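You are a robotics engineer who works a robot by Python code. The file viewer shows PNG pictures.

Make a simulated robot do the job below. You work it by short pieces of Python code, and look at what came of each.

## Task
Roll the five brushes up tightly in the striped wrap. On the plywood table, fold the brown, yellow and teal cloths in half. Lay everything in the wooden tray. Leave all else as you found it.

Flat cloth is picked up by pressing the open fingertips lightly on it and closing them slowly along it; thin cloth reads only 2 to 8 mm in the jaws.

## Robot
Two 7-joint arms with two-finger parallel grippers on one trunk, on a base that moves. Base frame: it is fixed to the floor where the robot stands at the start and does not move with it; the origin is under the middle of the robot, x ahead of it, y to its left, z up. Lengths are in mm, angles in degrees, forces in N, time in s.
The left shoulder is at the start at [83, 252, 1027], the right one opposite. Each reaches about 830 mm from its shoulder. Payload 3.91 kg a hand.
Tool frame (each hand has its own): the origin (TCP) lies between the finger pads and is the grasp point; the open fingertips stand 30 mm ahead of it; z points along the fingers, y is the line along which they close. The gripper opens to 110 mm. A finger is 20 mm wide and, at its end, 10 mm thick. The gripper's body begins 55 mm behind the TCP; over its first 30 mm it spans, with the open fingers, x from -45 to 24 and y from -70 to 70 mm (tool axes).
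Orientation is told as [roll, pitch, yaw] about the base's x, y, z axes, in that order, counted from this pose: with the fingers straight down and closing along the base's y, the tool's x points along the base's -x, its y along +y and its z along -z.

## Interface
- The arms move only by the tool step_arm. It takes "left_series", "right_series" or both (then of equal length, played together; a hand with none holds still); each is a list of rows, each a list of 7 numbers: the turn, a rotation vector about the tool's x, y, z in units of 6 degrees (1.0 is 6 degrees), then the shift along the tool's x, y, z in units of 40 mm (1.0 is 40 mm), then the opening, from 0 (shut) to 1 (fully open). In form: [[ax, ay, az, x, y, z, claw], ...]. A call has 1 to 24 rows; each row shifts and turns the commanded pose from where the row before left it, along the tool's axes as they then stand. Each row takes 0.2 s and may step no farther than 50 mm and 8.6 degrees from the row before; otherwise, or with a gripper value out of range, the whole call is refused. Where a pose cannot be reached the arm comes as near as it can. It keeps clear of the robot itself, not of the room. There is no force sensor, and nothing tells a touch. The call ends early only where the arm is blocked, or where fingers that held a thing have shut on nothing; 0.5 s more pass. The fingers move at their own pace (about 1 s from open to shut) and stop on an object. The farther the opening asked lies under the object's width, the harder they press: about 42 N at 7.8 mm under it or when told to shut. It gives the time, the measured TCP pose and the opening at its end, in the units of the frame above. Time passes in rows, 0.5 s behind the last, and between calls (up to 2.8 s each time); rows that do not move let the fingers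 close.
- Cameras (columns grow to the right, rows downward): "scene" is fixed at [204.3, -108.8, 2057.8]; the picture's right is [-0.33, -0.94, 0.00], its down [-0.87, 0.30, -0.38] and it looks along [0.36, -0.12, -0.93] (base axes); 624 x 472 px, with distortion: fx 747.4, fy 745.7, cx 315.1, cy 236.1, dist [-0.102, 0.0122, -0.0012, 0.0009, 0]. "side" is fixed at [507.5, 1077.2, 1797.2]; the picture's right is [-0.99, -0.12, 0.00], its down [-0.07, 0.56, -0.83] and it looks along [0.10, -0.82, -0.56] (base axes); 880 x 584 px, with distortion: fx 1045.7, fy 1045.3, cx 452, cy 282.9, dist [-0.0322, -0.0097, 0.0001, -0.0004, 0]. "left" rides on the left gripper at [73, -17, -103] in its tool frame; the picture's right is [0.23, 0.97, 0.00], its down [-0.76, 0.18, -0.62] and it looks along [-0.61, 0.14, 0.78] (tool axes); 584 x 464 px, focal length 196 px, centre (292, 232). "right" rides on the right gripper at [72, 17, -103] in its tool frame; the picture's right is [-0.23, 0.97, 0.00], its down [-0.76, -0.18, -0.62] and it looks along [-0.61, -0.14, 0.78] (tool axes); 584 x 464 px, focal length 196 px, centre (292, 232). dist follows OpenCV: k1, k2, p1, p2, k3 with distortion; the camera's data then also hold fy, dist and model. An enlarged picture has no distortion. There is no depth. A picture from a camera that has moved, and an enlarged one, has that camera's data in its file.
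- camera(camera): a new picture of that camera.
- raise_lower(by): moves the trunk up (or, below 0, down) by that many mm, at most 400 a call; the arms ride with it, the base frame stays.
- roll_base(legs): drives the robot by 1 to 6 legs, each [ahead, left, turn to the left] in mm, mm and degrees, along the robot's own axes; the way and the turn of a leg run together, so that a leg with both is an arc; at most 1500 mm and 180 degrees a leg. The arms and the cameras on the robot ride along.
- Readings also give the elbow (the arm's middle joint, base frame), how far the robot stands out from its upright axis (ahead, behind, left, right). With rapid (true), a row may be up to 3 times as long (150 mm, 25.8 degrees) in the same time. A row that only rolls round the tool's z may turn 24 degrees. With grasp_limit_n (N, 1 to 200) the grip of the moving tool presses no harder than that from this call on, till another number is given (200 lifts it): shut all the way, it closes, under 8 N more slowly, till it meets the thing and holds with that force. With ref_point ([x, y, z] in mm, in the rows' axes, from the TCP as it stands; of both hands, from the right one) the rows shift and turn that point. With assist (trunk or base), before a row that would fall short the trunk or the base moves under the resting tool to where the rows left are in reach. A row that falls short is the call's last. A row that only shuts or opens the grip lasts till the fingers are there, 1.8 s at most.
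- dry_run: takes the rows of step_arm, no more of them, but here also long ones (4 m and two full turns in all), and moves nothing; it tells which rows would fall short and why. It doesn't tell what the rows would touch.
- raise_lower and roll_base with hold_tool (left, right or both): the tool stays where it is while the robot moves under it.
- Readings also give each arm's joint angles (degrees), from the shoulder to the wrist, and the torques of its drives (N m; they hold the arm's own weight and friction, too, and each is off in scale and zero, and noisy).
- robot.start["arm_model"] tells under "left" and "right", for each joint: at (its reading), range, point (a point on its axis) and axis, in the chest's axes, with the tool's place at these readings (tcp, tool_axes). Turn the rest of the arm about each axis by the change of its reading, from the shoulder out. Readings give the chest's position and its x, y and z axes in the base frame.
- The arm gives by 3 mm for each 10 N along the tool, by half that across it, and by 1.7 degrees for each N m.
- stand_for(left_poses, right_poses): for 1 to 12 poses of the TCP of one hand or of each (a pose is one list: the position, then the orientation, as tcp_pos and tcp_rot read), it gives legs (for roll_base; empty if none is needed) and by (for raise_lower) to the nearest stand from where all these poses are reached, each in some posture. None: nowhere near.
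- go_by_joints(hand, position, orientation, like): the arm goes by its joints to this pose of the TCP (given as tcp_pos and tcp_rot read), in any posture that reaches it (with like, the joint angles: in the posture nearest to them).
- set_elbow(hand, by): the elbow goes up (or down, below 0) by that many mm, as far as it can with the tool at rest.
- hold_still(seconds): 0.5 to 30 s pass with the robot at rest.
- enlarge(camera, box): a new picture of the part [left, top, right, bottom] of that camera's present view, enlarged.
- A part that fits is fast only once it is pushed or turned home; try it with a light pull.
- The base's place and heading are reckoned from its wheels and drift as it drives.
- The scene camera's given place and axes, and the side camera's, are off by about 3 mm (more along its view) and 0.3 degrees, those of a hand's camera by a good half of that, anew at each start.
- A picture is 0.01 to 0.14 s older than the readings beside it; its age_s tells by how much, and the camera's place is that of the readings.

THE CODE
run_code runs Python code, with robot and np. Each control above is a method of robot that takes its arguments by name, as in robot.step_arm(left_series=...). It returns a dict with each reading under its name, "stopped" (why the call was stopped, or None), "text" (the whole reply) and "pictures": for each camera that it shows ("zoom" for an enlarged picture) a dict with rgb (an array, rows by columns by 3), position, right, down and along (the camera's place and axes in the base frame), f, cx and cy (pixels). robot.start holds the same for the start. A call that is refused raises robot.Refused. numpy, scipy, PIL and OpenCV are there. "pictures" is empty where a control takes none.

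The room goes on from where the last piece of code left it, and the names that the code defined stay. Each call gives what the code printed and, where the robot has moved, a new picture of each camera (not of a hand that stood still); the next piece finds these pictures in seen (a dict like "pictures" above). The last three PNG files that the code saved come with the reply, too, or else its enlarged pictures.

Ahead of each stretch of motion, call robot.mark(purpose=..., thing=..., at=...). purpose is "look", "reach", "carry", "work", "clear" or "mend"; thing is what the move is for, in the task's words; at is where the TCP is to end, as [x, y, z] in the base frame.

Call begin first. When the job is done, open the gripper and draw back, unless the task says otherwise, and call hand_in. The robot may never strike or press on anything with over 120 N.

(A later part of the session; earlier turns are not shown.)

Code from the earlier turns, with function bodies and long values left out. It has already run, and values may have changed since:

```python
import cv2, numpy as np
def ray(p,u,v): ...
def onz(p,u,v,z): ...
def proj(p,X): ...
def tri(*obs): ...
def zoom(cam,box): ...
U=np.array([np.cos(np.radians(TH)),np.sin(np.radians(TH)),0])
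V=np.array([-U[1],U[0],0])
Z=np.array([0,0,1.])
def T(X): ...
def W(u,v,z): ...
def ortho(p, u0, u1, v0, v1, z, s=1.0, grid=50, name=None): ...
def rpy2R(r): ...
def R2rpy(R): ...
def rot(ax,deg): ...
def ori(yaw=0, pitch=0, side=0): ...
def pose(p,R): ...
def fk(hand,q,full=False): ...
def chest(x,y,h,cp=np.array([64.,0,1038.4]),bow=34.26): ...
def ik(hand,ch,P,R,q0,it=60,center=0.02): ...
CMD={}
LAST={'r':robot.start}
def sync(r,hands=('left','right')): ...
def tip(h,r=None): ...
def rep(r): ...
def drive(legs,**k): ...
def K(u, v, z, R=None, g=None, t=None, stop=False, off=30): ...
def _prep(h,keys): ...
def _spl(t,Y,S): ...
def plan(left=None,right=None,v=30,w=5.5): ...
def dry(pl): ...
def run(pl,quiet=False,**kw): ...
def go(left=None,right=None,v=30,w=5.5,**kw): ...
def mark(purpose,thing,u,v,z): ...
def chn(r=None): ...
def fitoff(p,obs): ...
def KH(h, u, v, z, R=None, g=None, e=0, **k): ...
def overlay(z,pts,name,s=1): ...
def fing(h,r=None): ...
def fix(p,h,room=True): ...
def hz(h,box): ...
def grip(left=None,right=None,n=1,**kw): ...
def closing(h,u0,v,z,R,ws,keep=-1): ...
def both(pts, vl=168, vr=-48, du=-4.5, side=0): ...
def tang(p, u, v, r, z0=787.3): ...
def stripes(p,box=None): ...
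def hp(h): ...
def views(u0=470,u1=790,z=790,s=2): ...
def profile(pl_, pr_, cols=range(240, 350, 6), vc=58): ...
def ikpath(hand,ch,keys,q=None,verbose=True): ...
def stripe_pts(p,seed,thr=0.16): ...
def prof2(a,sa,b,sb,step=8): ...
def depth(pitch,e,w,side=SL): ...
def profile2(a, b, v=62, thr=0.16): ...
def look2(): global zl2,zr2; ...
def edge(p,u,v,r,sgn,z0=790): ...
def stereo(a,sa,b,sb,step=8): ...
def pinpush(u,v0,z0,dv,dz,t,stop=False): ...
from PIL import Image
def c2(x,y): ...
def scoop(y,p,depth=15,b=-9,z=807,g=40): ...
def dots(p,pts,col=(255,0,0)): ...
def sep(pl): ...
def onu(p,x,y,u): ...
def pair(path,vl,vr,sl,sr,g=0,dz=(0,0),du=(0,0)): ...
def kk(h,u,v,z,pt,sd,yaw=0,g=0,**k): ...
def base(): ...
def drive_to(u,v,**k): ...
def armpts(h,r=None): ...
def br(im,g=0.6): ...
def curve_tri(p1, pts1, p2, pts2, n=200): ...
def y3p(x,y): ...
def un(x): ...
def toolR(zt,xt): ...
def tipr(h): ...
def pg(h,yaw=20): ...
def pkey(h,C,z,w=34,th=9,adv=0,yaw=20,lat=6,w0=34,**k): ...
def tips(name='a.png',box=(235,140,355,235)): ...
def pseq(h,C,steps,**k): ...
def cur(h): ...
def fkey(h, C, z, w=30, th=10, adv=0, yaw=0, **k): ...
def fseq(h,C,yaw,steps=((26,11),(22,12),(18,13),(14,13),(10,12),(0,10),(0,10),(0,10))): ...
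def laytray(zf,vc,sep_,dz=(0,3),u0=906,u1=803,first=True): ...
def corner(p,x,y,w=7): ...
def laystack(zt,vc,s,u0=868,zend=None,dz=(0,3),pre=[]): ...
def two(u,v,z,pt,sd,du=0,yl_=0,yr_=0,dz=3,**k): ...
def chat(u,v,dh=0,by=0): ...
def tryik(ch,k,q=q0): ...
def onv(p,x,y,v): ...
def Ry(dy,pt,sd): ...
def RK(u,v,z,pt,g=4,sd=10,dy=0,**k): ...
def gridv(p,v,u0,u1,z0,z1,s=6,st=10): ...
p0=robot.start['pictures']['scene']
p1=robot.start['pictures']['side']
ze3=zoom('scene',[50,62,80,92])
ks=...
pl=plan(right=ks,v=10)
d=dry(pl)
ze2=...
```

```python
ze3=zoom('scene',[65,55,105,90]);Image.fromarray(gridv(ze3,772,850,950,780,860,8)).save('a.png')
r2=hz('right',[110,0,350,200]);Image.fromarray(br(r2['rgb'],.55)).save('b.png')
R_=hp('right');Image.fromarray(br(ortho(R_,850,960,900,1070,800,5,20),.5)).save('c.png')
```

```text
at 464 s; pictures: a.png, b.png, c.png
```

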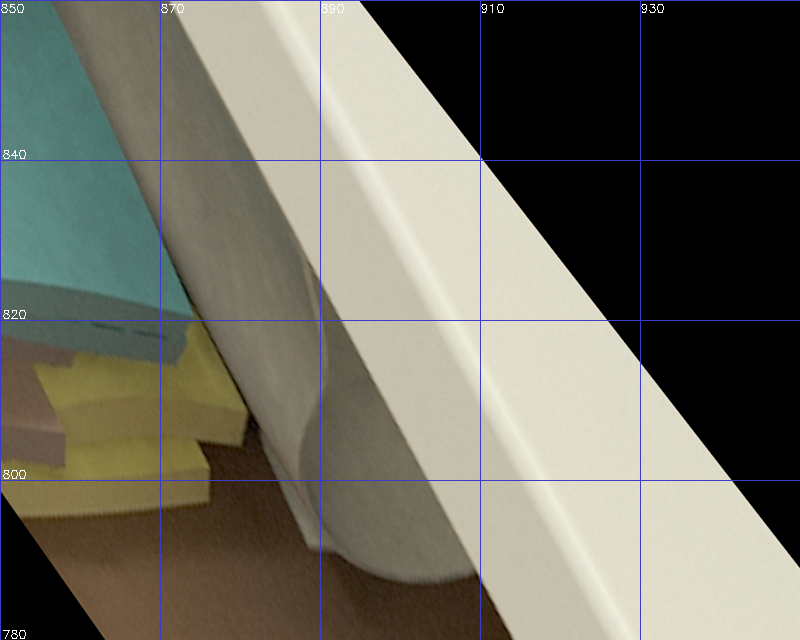

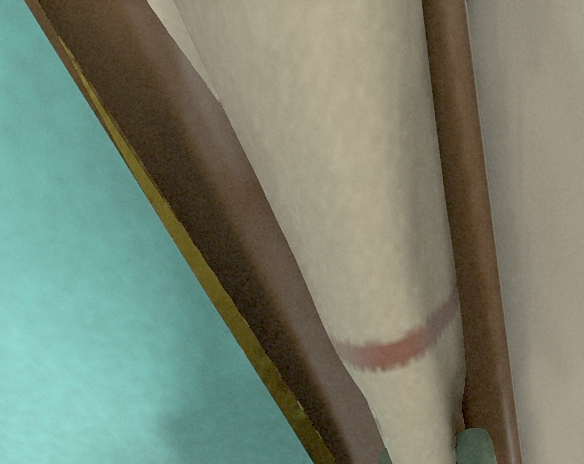

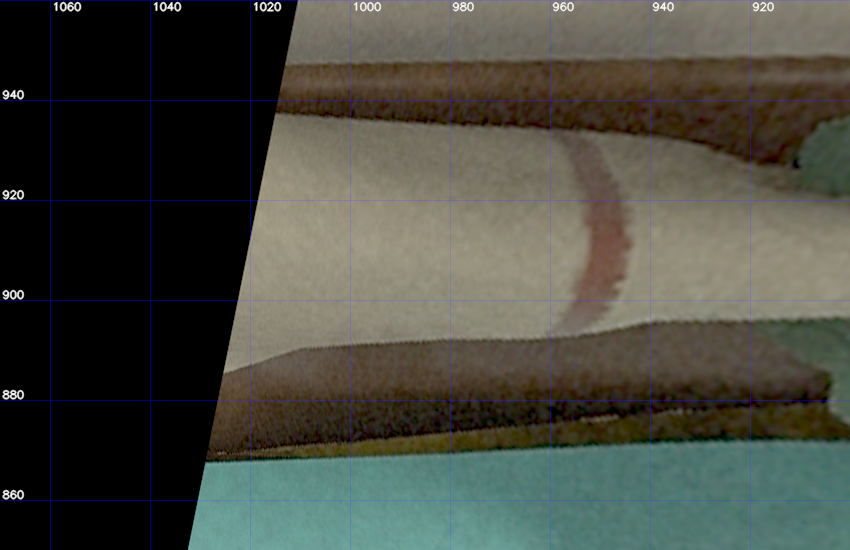

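```python
go(right=[RK(906,917,812,24,g=4,sd=10,t=2,stop=True),RK(906,917,812,24,g=16,sd=10,t=1),RK(906,917,812,24,g=26,sd=10,t=3,stop=True)])
r=hz('right',[190,0,450,270]);Image.fromarray(br(r['rgb'],.6)).save('a.png')
mark('clear','roll of brushes in the striped wrap',868,930,900)
ks=[RK(902,919,824,24,g=32,t=2),RK(894,922,845,24,g=44,t=2),RK(880,927,876,25,g=54,t=2)]
go(right=ks)
r=hz('right',[150,0,450,270]);Image.fromarray(br(r['rgb'],.6)).save('b.png')
ze2=zoom('scene',[20,35,110,110]);Image.fromarray(br(ze2['rgb'],.6)).save('c.png')
```

```text
left tip [ 475.5 1237.2  919.1] w 40.2 err [ 0.1  0.2 -0.1] [0. 0. 0.] elb [ 147. 1397. 1215.] q [128, 48, -119, 126, -123, 58, -2]
right tip [913.4 927.8 808.5] w 26.2 err [-0.6  0.1  0.8] [-0.3 -0.1  0.2] elb [ 613.  754. 1076.] q [97, 14, -84, 35, -128, 72, -30]
t 465.2 chest [ 169.1  850.2 1175.8]
left tip [ 475.6 1237.2  919. ] w 40.2 err [ 0.2  0.2 -0.2] [0. 0. 0.] elb [ 147. 1397. 1215.] q [128, 48, -119, 126, -123, 58, -2]
right tip [887.6 937.2 872.4] w 54.1 err [-0.6 -0.7  0.6] [ 0.1 -0.3  0.2] elb [ 631.  716. 1102.] q [101, 22, -84, 55, -128, 83, -22]
t 467.2 chest [ 169.3  850.1 1175.8]
at 468 s; pictures: scene, right, side, a.png, b.png, c.png
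```

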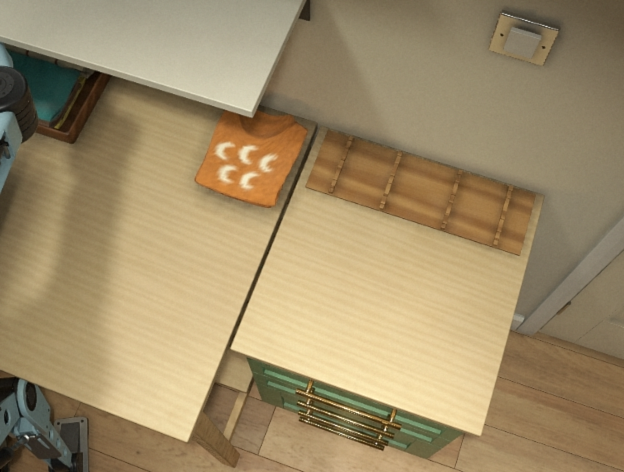

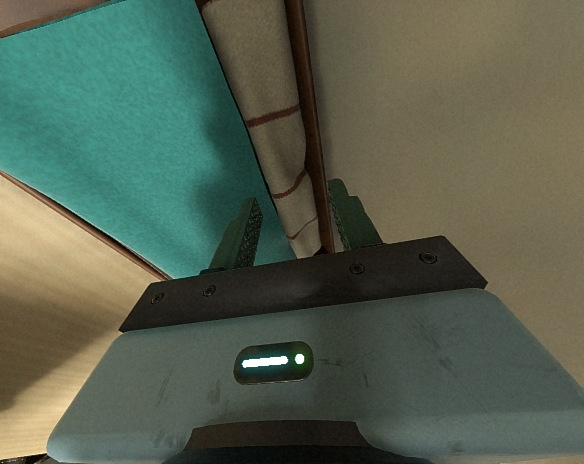

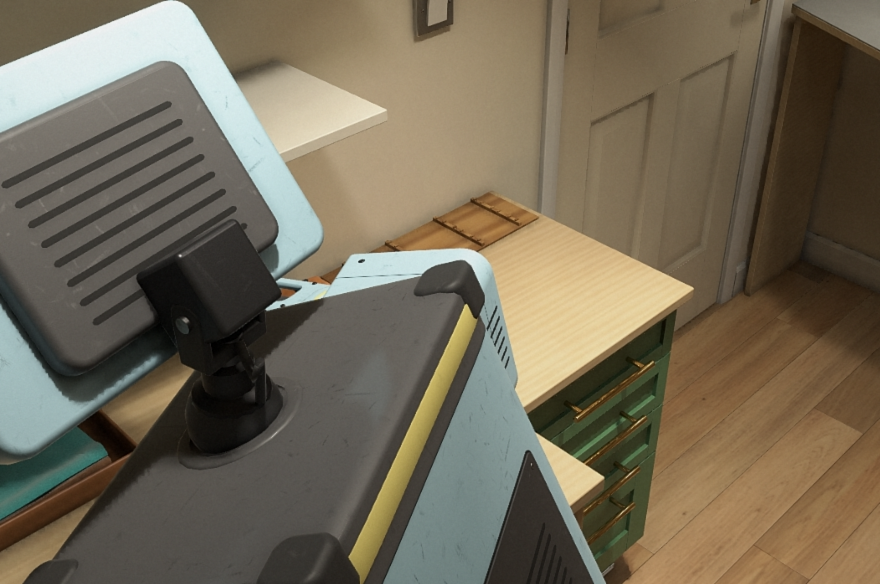

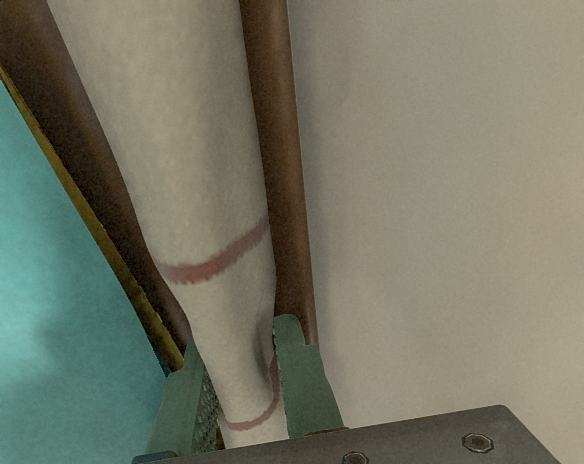

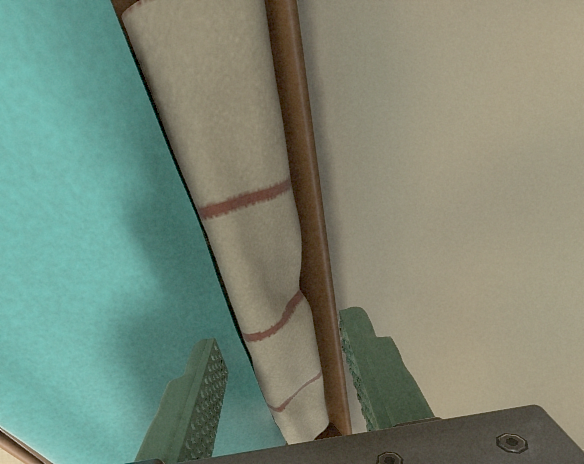

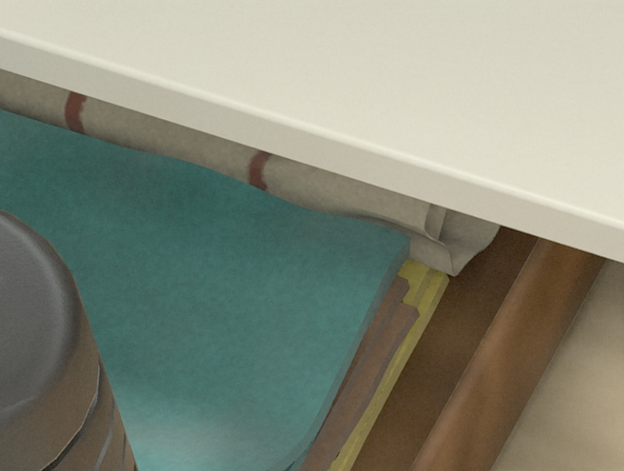

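```python
ze3=zoom('scene',[65,55,105,90]);Image.fromarray(np.hstack([br(ze3['rgb'],.6),cv2.resize(gridv(ze3,772,840,940,780,860,8),(589,471))])).save('a.png')
R_=hp('right');r2=hz('right',[130,0,350,170]);r3=hz('right',[250,170,350,265])
Image.fromarray(np.hstack([br(r2['rgb'],.55),br(r3['rgb'],.55)])).save('b.png')
Image.fromarray(br(ortho(R_,720,960,740,1100,815,3,20),.6)).save('c.png')
```

```text
at 471 s; pictures: a.png, b.png, c.png
```

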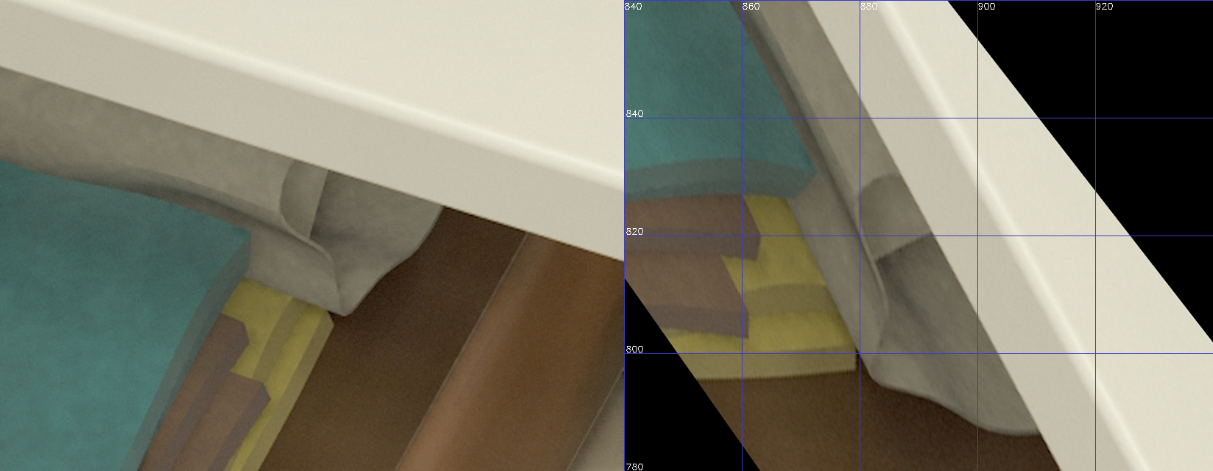

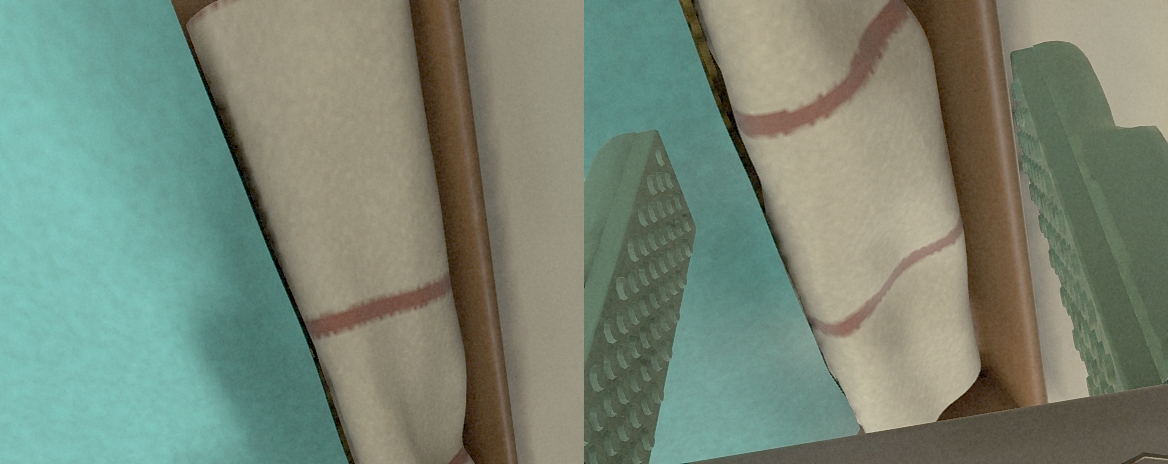

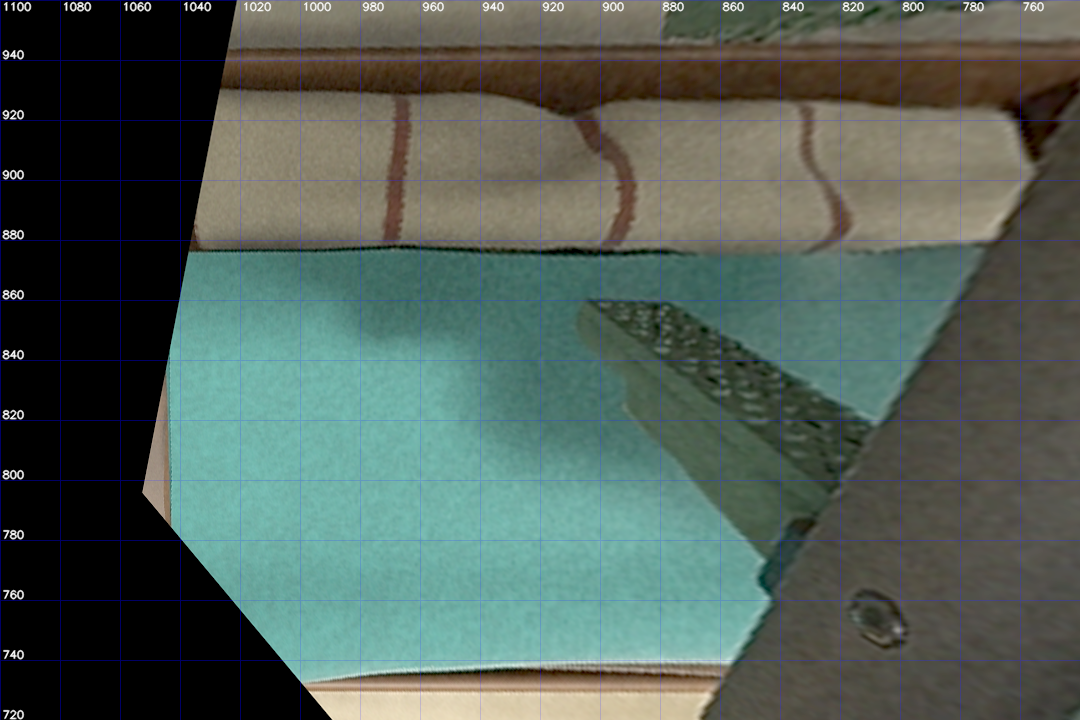

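```python
ks=[RK(815,938,902,28,g=80,sd=5),RK(730,950,920,31,g=105,sd=-2),RK(675,955,928,33,g=110,sd=-5)]
r_=LAST['r'];ch=(np.array(r_['chest position']),np.array(r_['chest axes']).T)
ikpath('right',ch,ks)
pL=CMD['left'];kl=[dict(p=pL[0]+30*pL[1][:,2],R=pL[1],g=g_,t=None,stop=False,off=30) for g_ in (70,100,110)]
pl=plan(left=kl,right=ks,v=30);d=dry(pl)
if 'every row' in d['text']:
    mark('clear','roll of brushes in the striped wrap',660,953,953)
    run(pl)
    R_=hp('right');Image.fromarray(br(ortho(R_,720,960,730,1110,818,3,20),.6)).save('a.png')
    r=hz('right',[250,0,480,230]);Image.fromarray(br(r['rgb'],.6)).save('b.png')
    ze2=zoom('scene',[0,30,130,150]);Image.fromarray(br(ze2['rgb'],.6)).save('c.png')
```

```text
r [823. 949. 898.] [ 112.   29. -101.   80. -118.   80.   -2.] 0 0 [ 644.  675. 1154.]
r [738. 961. 916.] [ 116.   33. -104.  103. -122.   82.   15.] 0 0 [ 646.  653. 1172.]
r [683. 966. 924.] [ 118.   32. -106.  114. -124.   85.   26.] 0 0 [ 645.  659. 1184.]
dry 7 rows: every row is in reach
left tip [ 475.7 1237.3  918.9] w 109.7 err [ 0.3  0.4 -0.3] [ 0.   0.  -0.1] elb [ 147. 1397. 1215.] q [128, 48, -119, 126, -123, 58, -2]
right tip [682.4 965.6 923.6] w 109.9 err [-0.8 -0.2 -0.2] [-0.2 -0.4  0. ] elb [ 637.  647. 1092.] q [98, 33, -83, 114, -136, 99, 14]
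t 472.8 chest [ 169.4  850.3 1175.8]
at 473 s; pictures: scene, right, left, side, a.png, b.png, c.png
```

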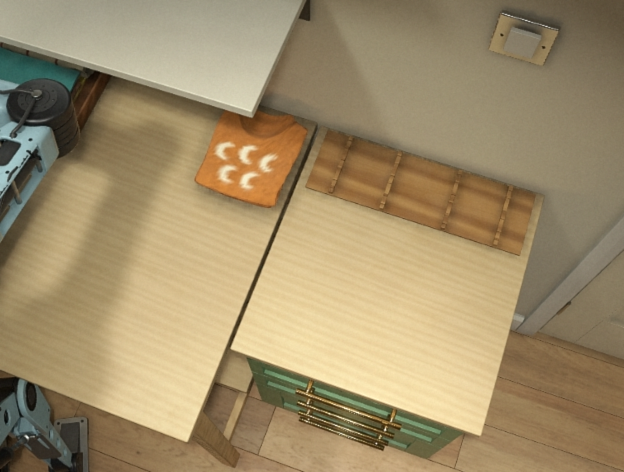

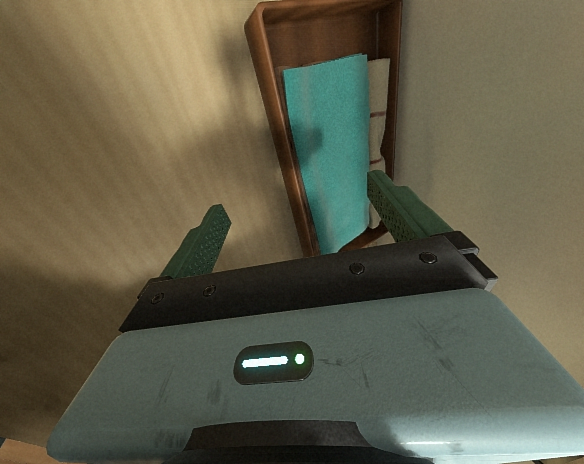

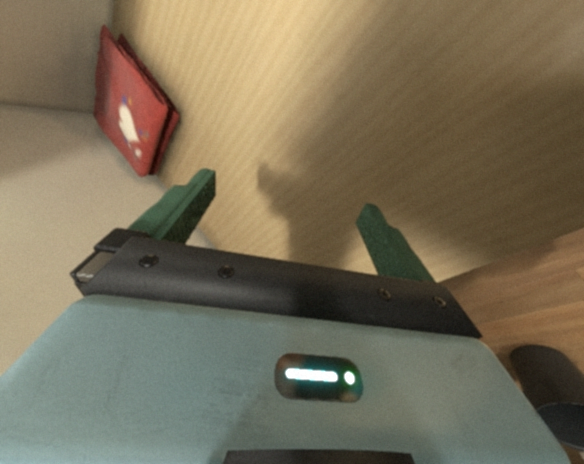

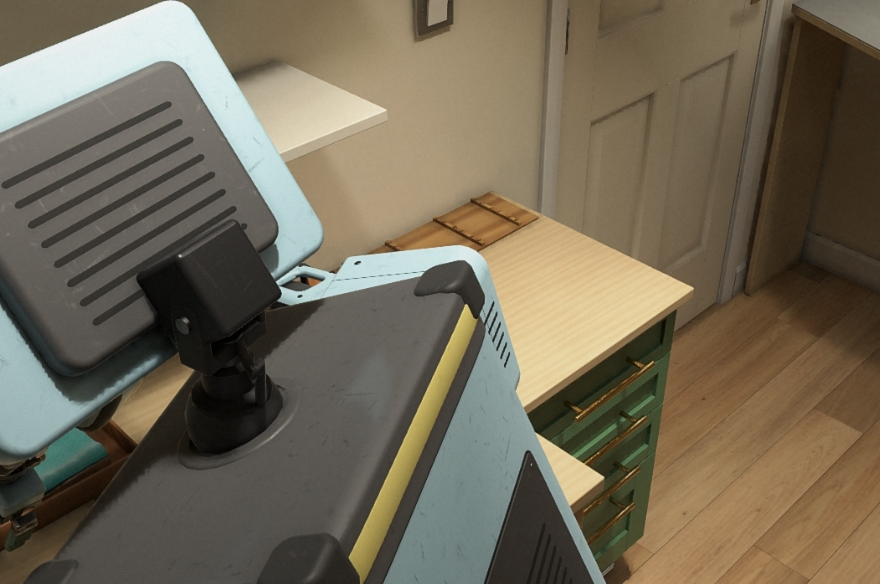

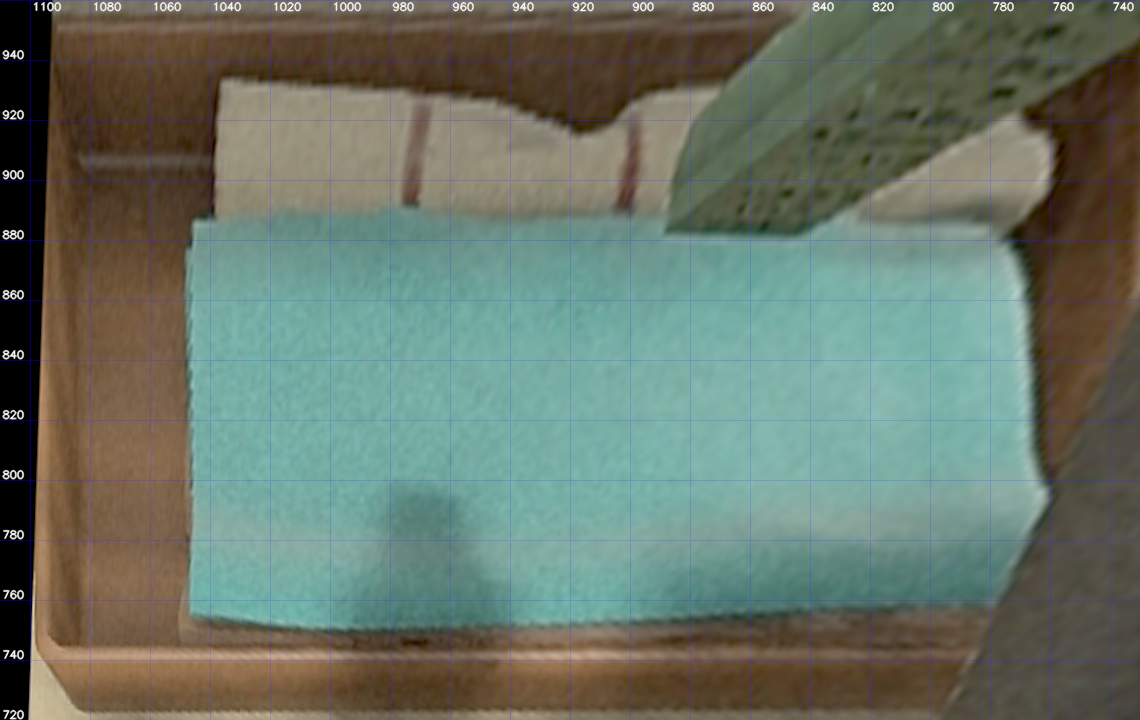

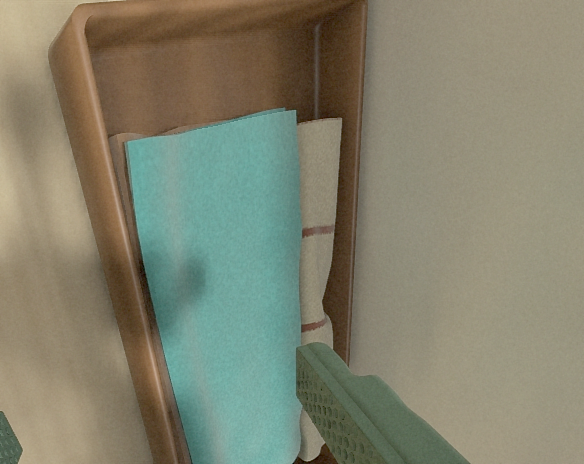

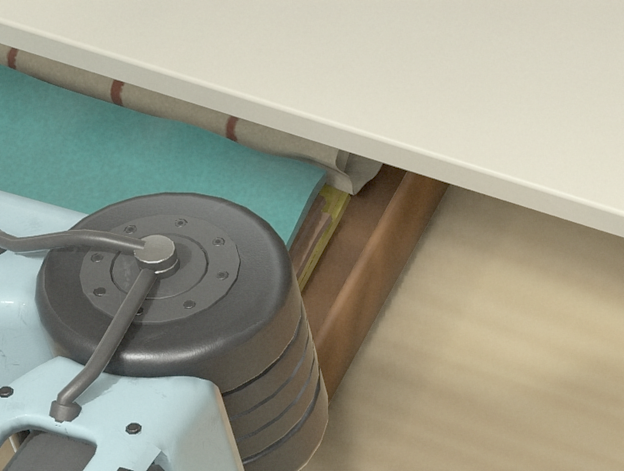

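```python
c=robot.camera(camera='scene')['pictures']['scene']
Image.fromarray(np.hstack([robot.start['pictures']['scene']['rgb'],c['rgb']])).save('a.png')
r=hz('right',[345,40,415,130]);ze3=zoom('scene',[45,48,105,93])
Image.fromarray(br(r['rgb'],.55)).save('b.png');Image.fromarray(br(ze3['rgb'],.6)).save('c.png')
```

```text
at 473 s; pictures: a.png, b.png, c.png
```

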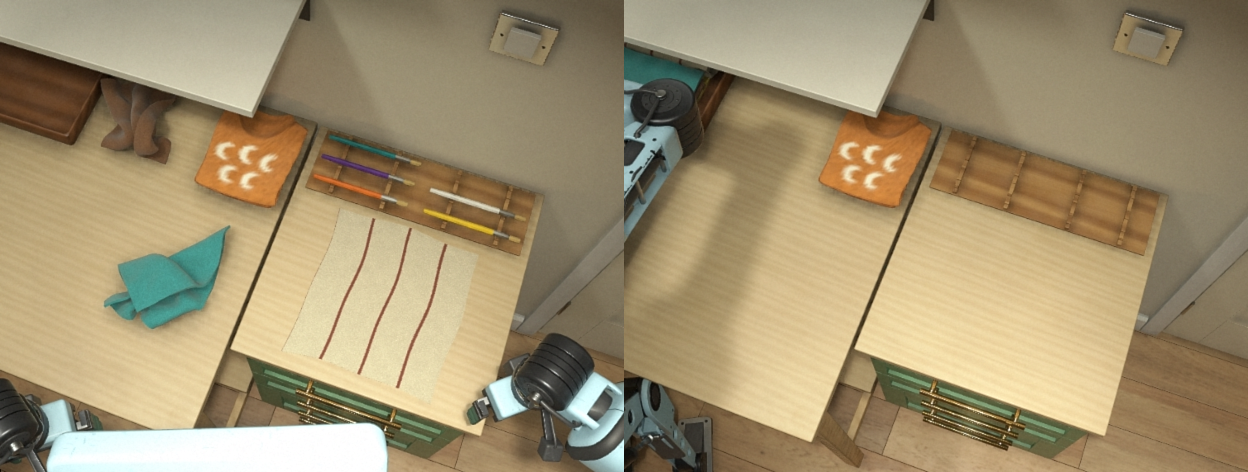

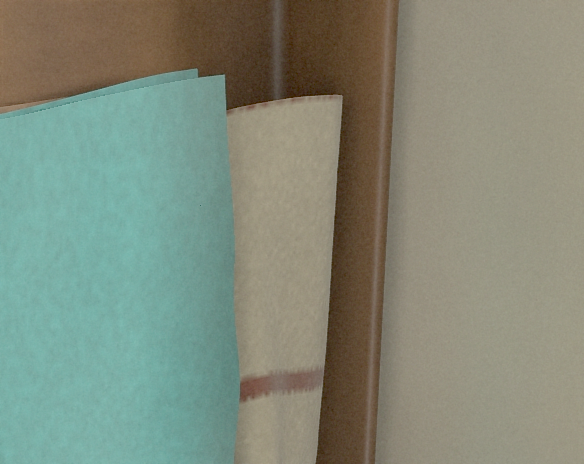

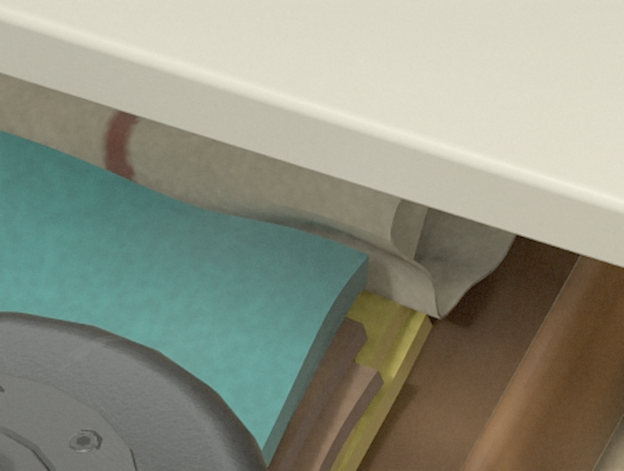

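Request:
hand_in()

```text
Handed in.
```

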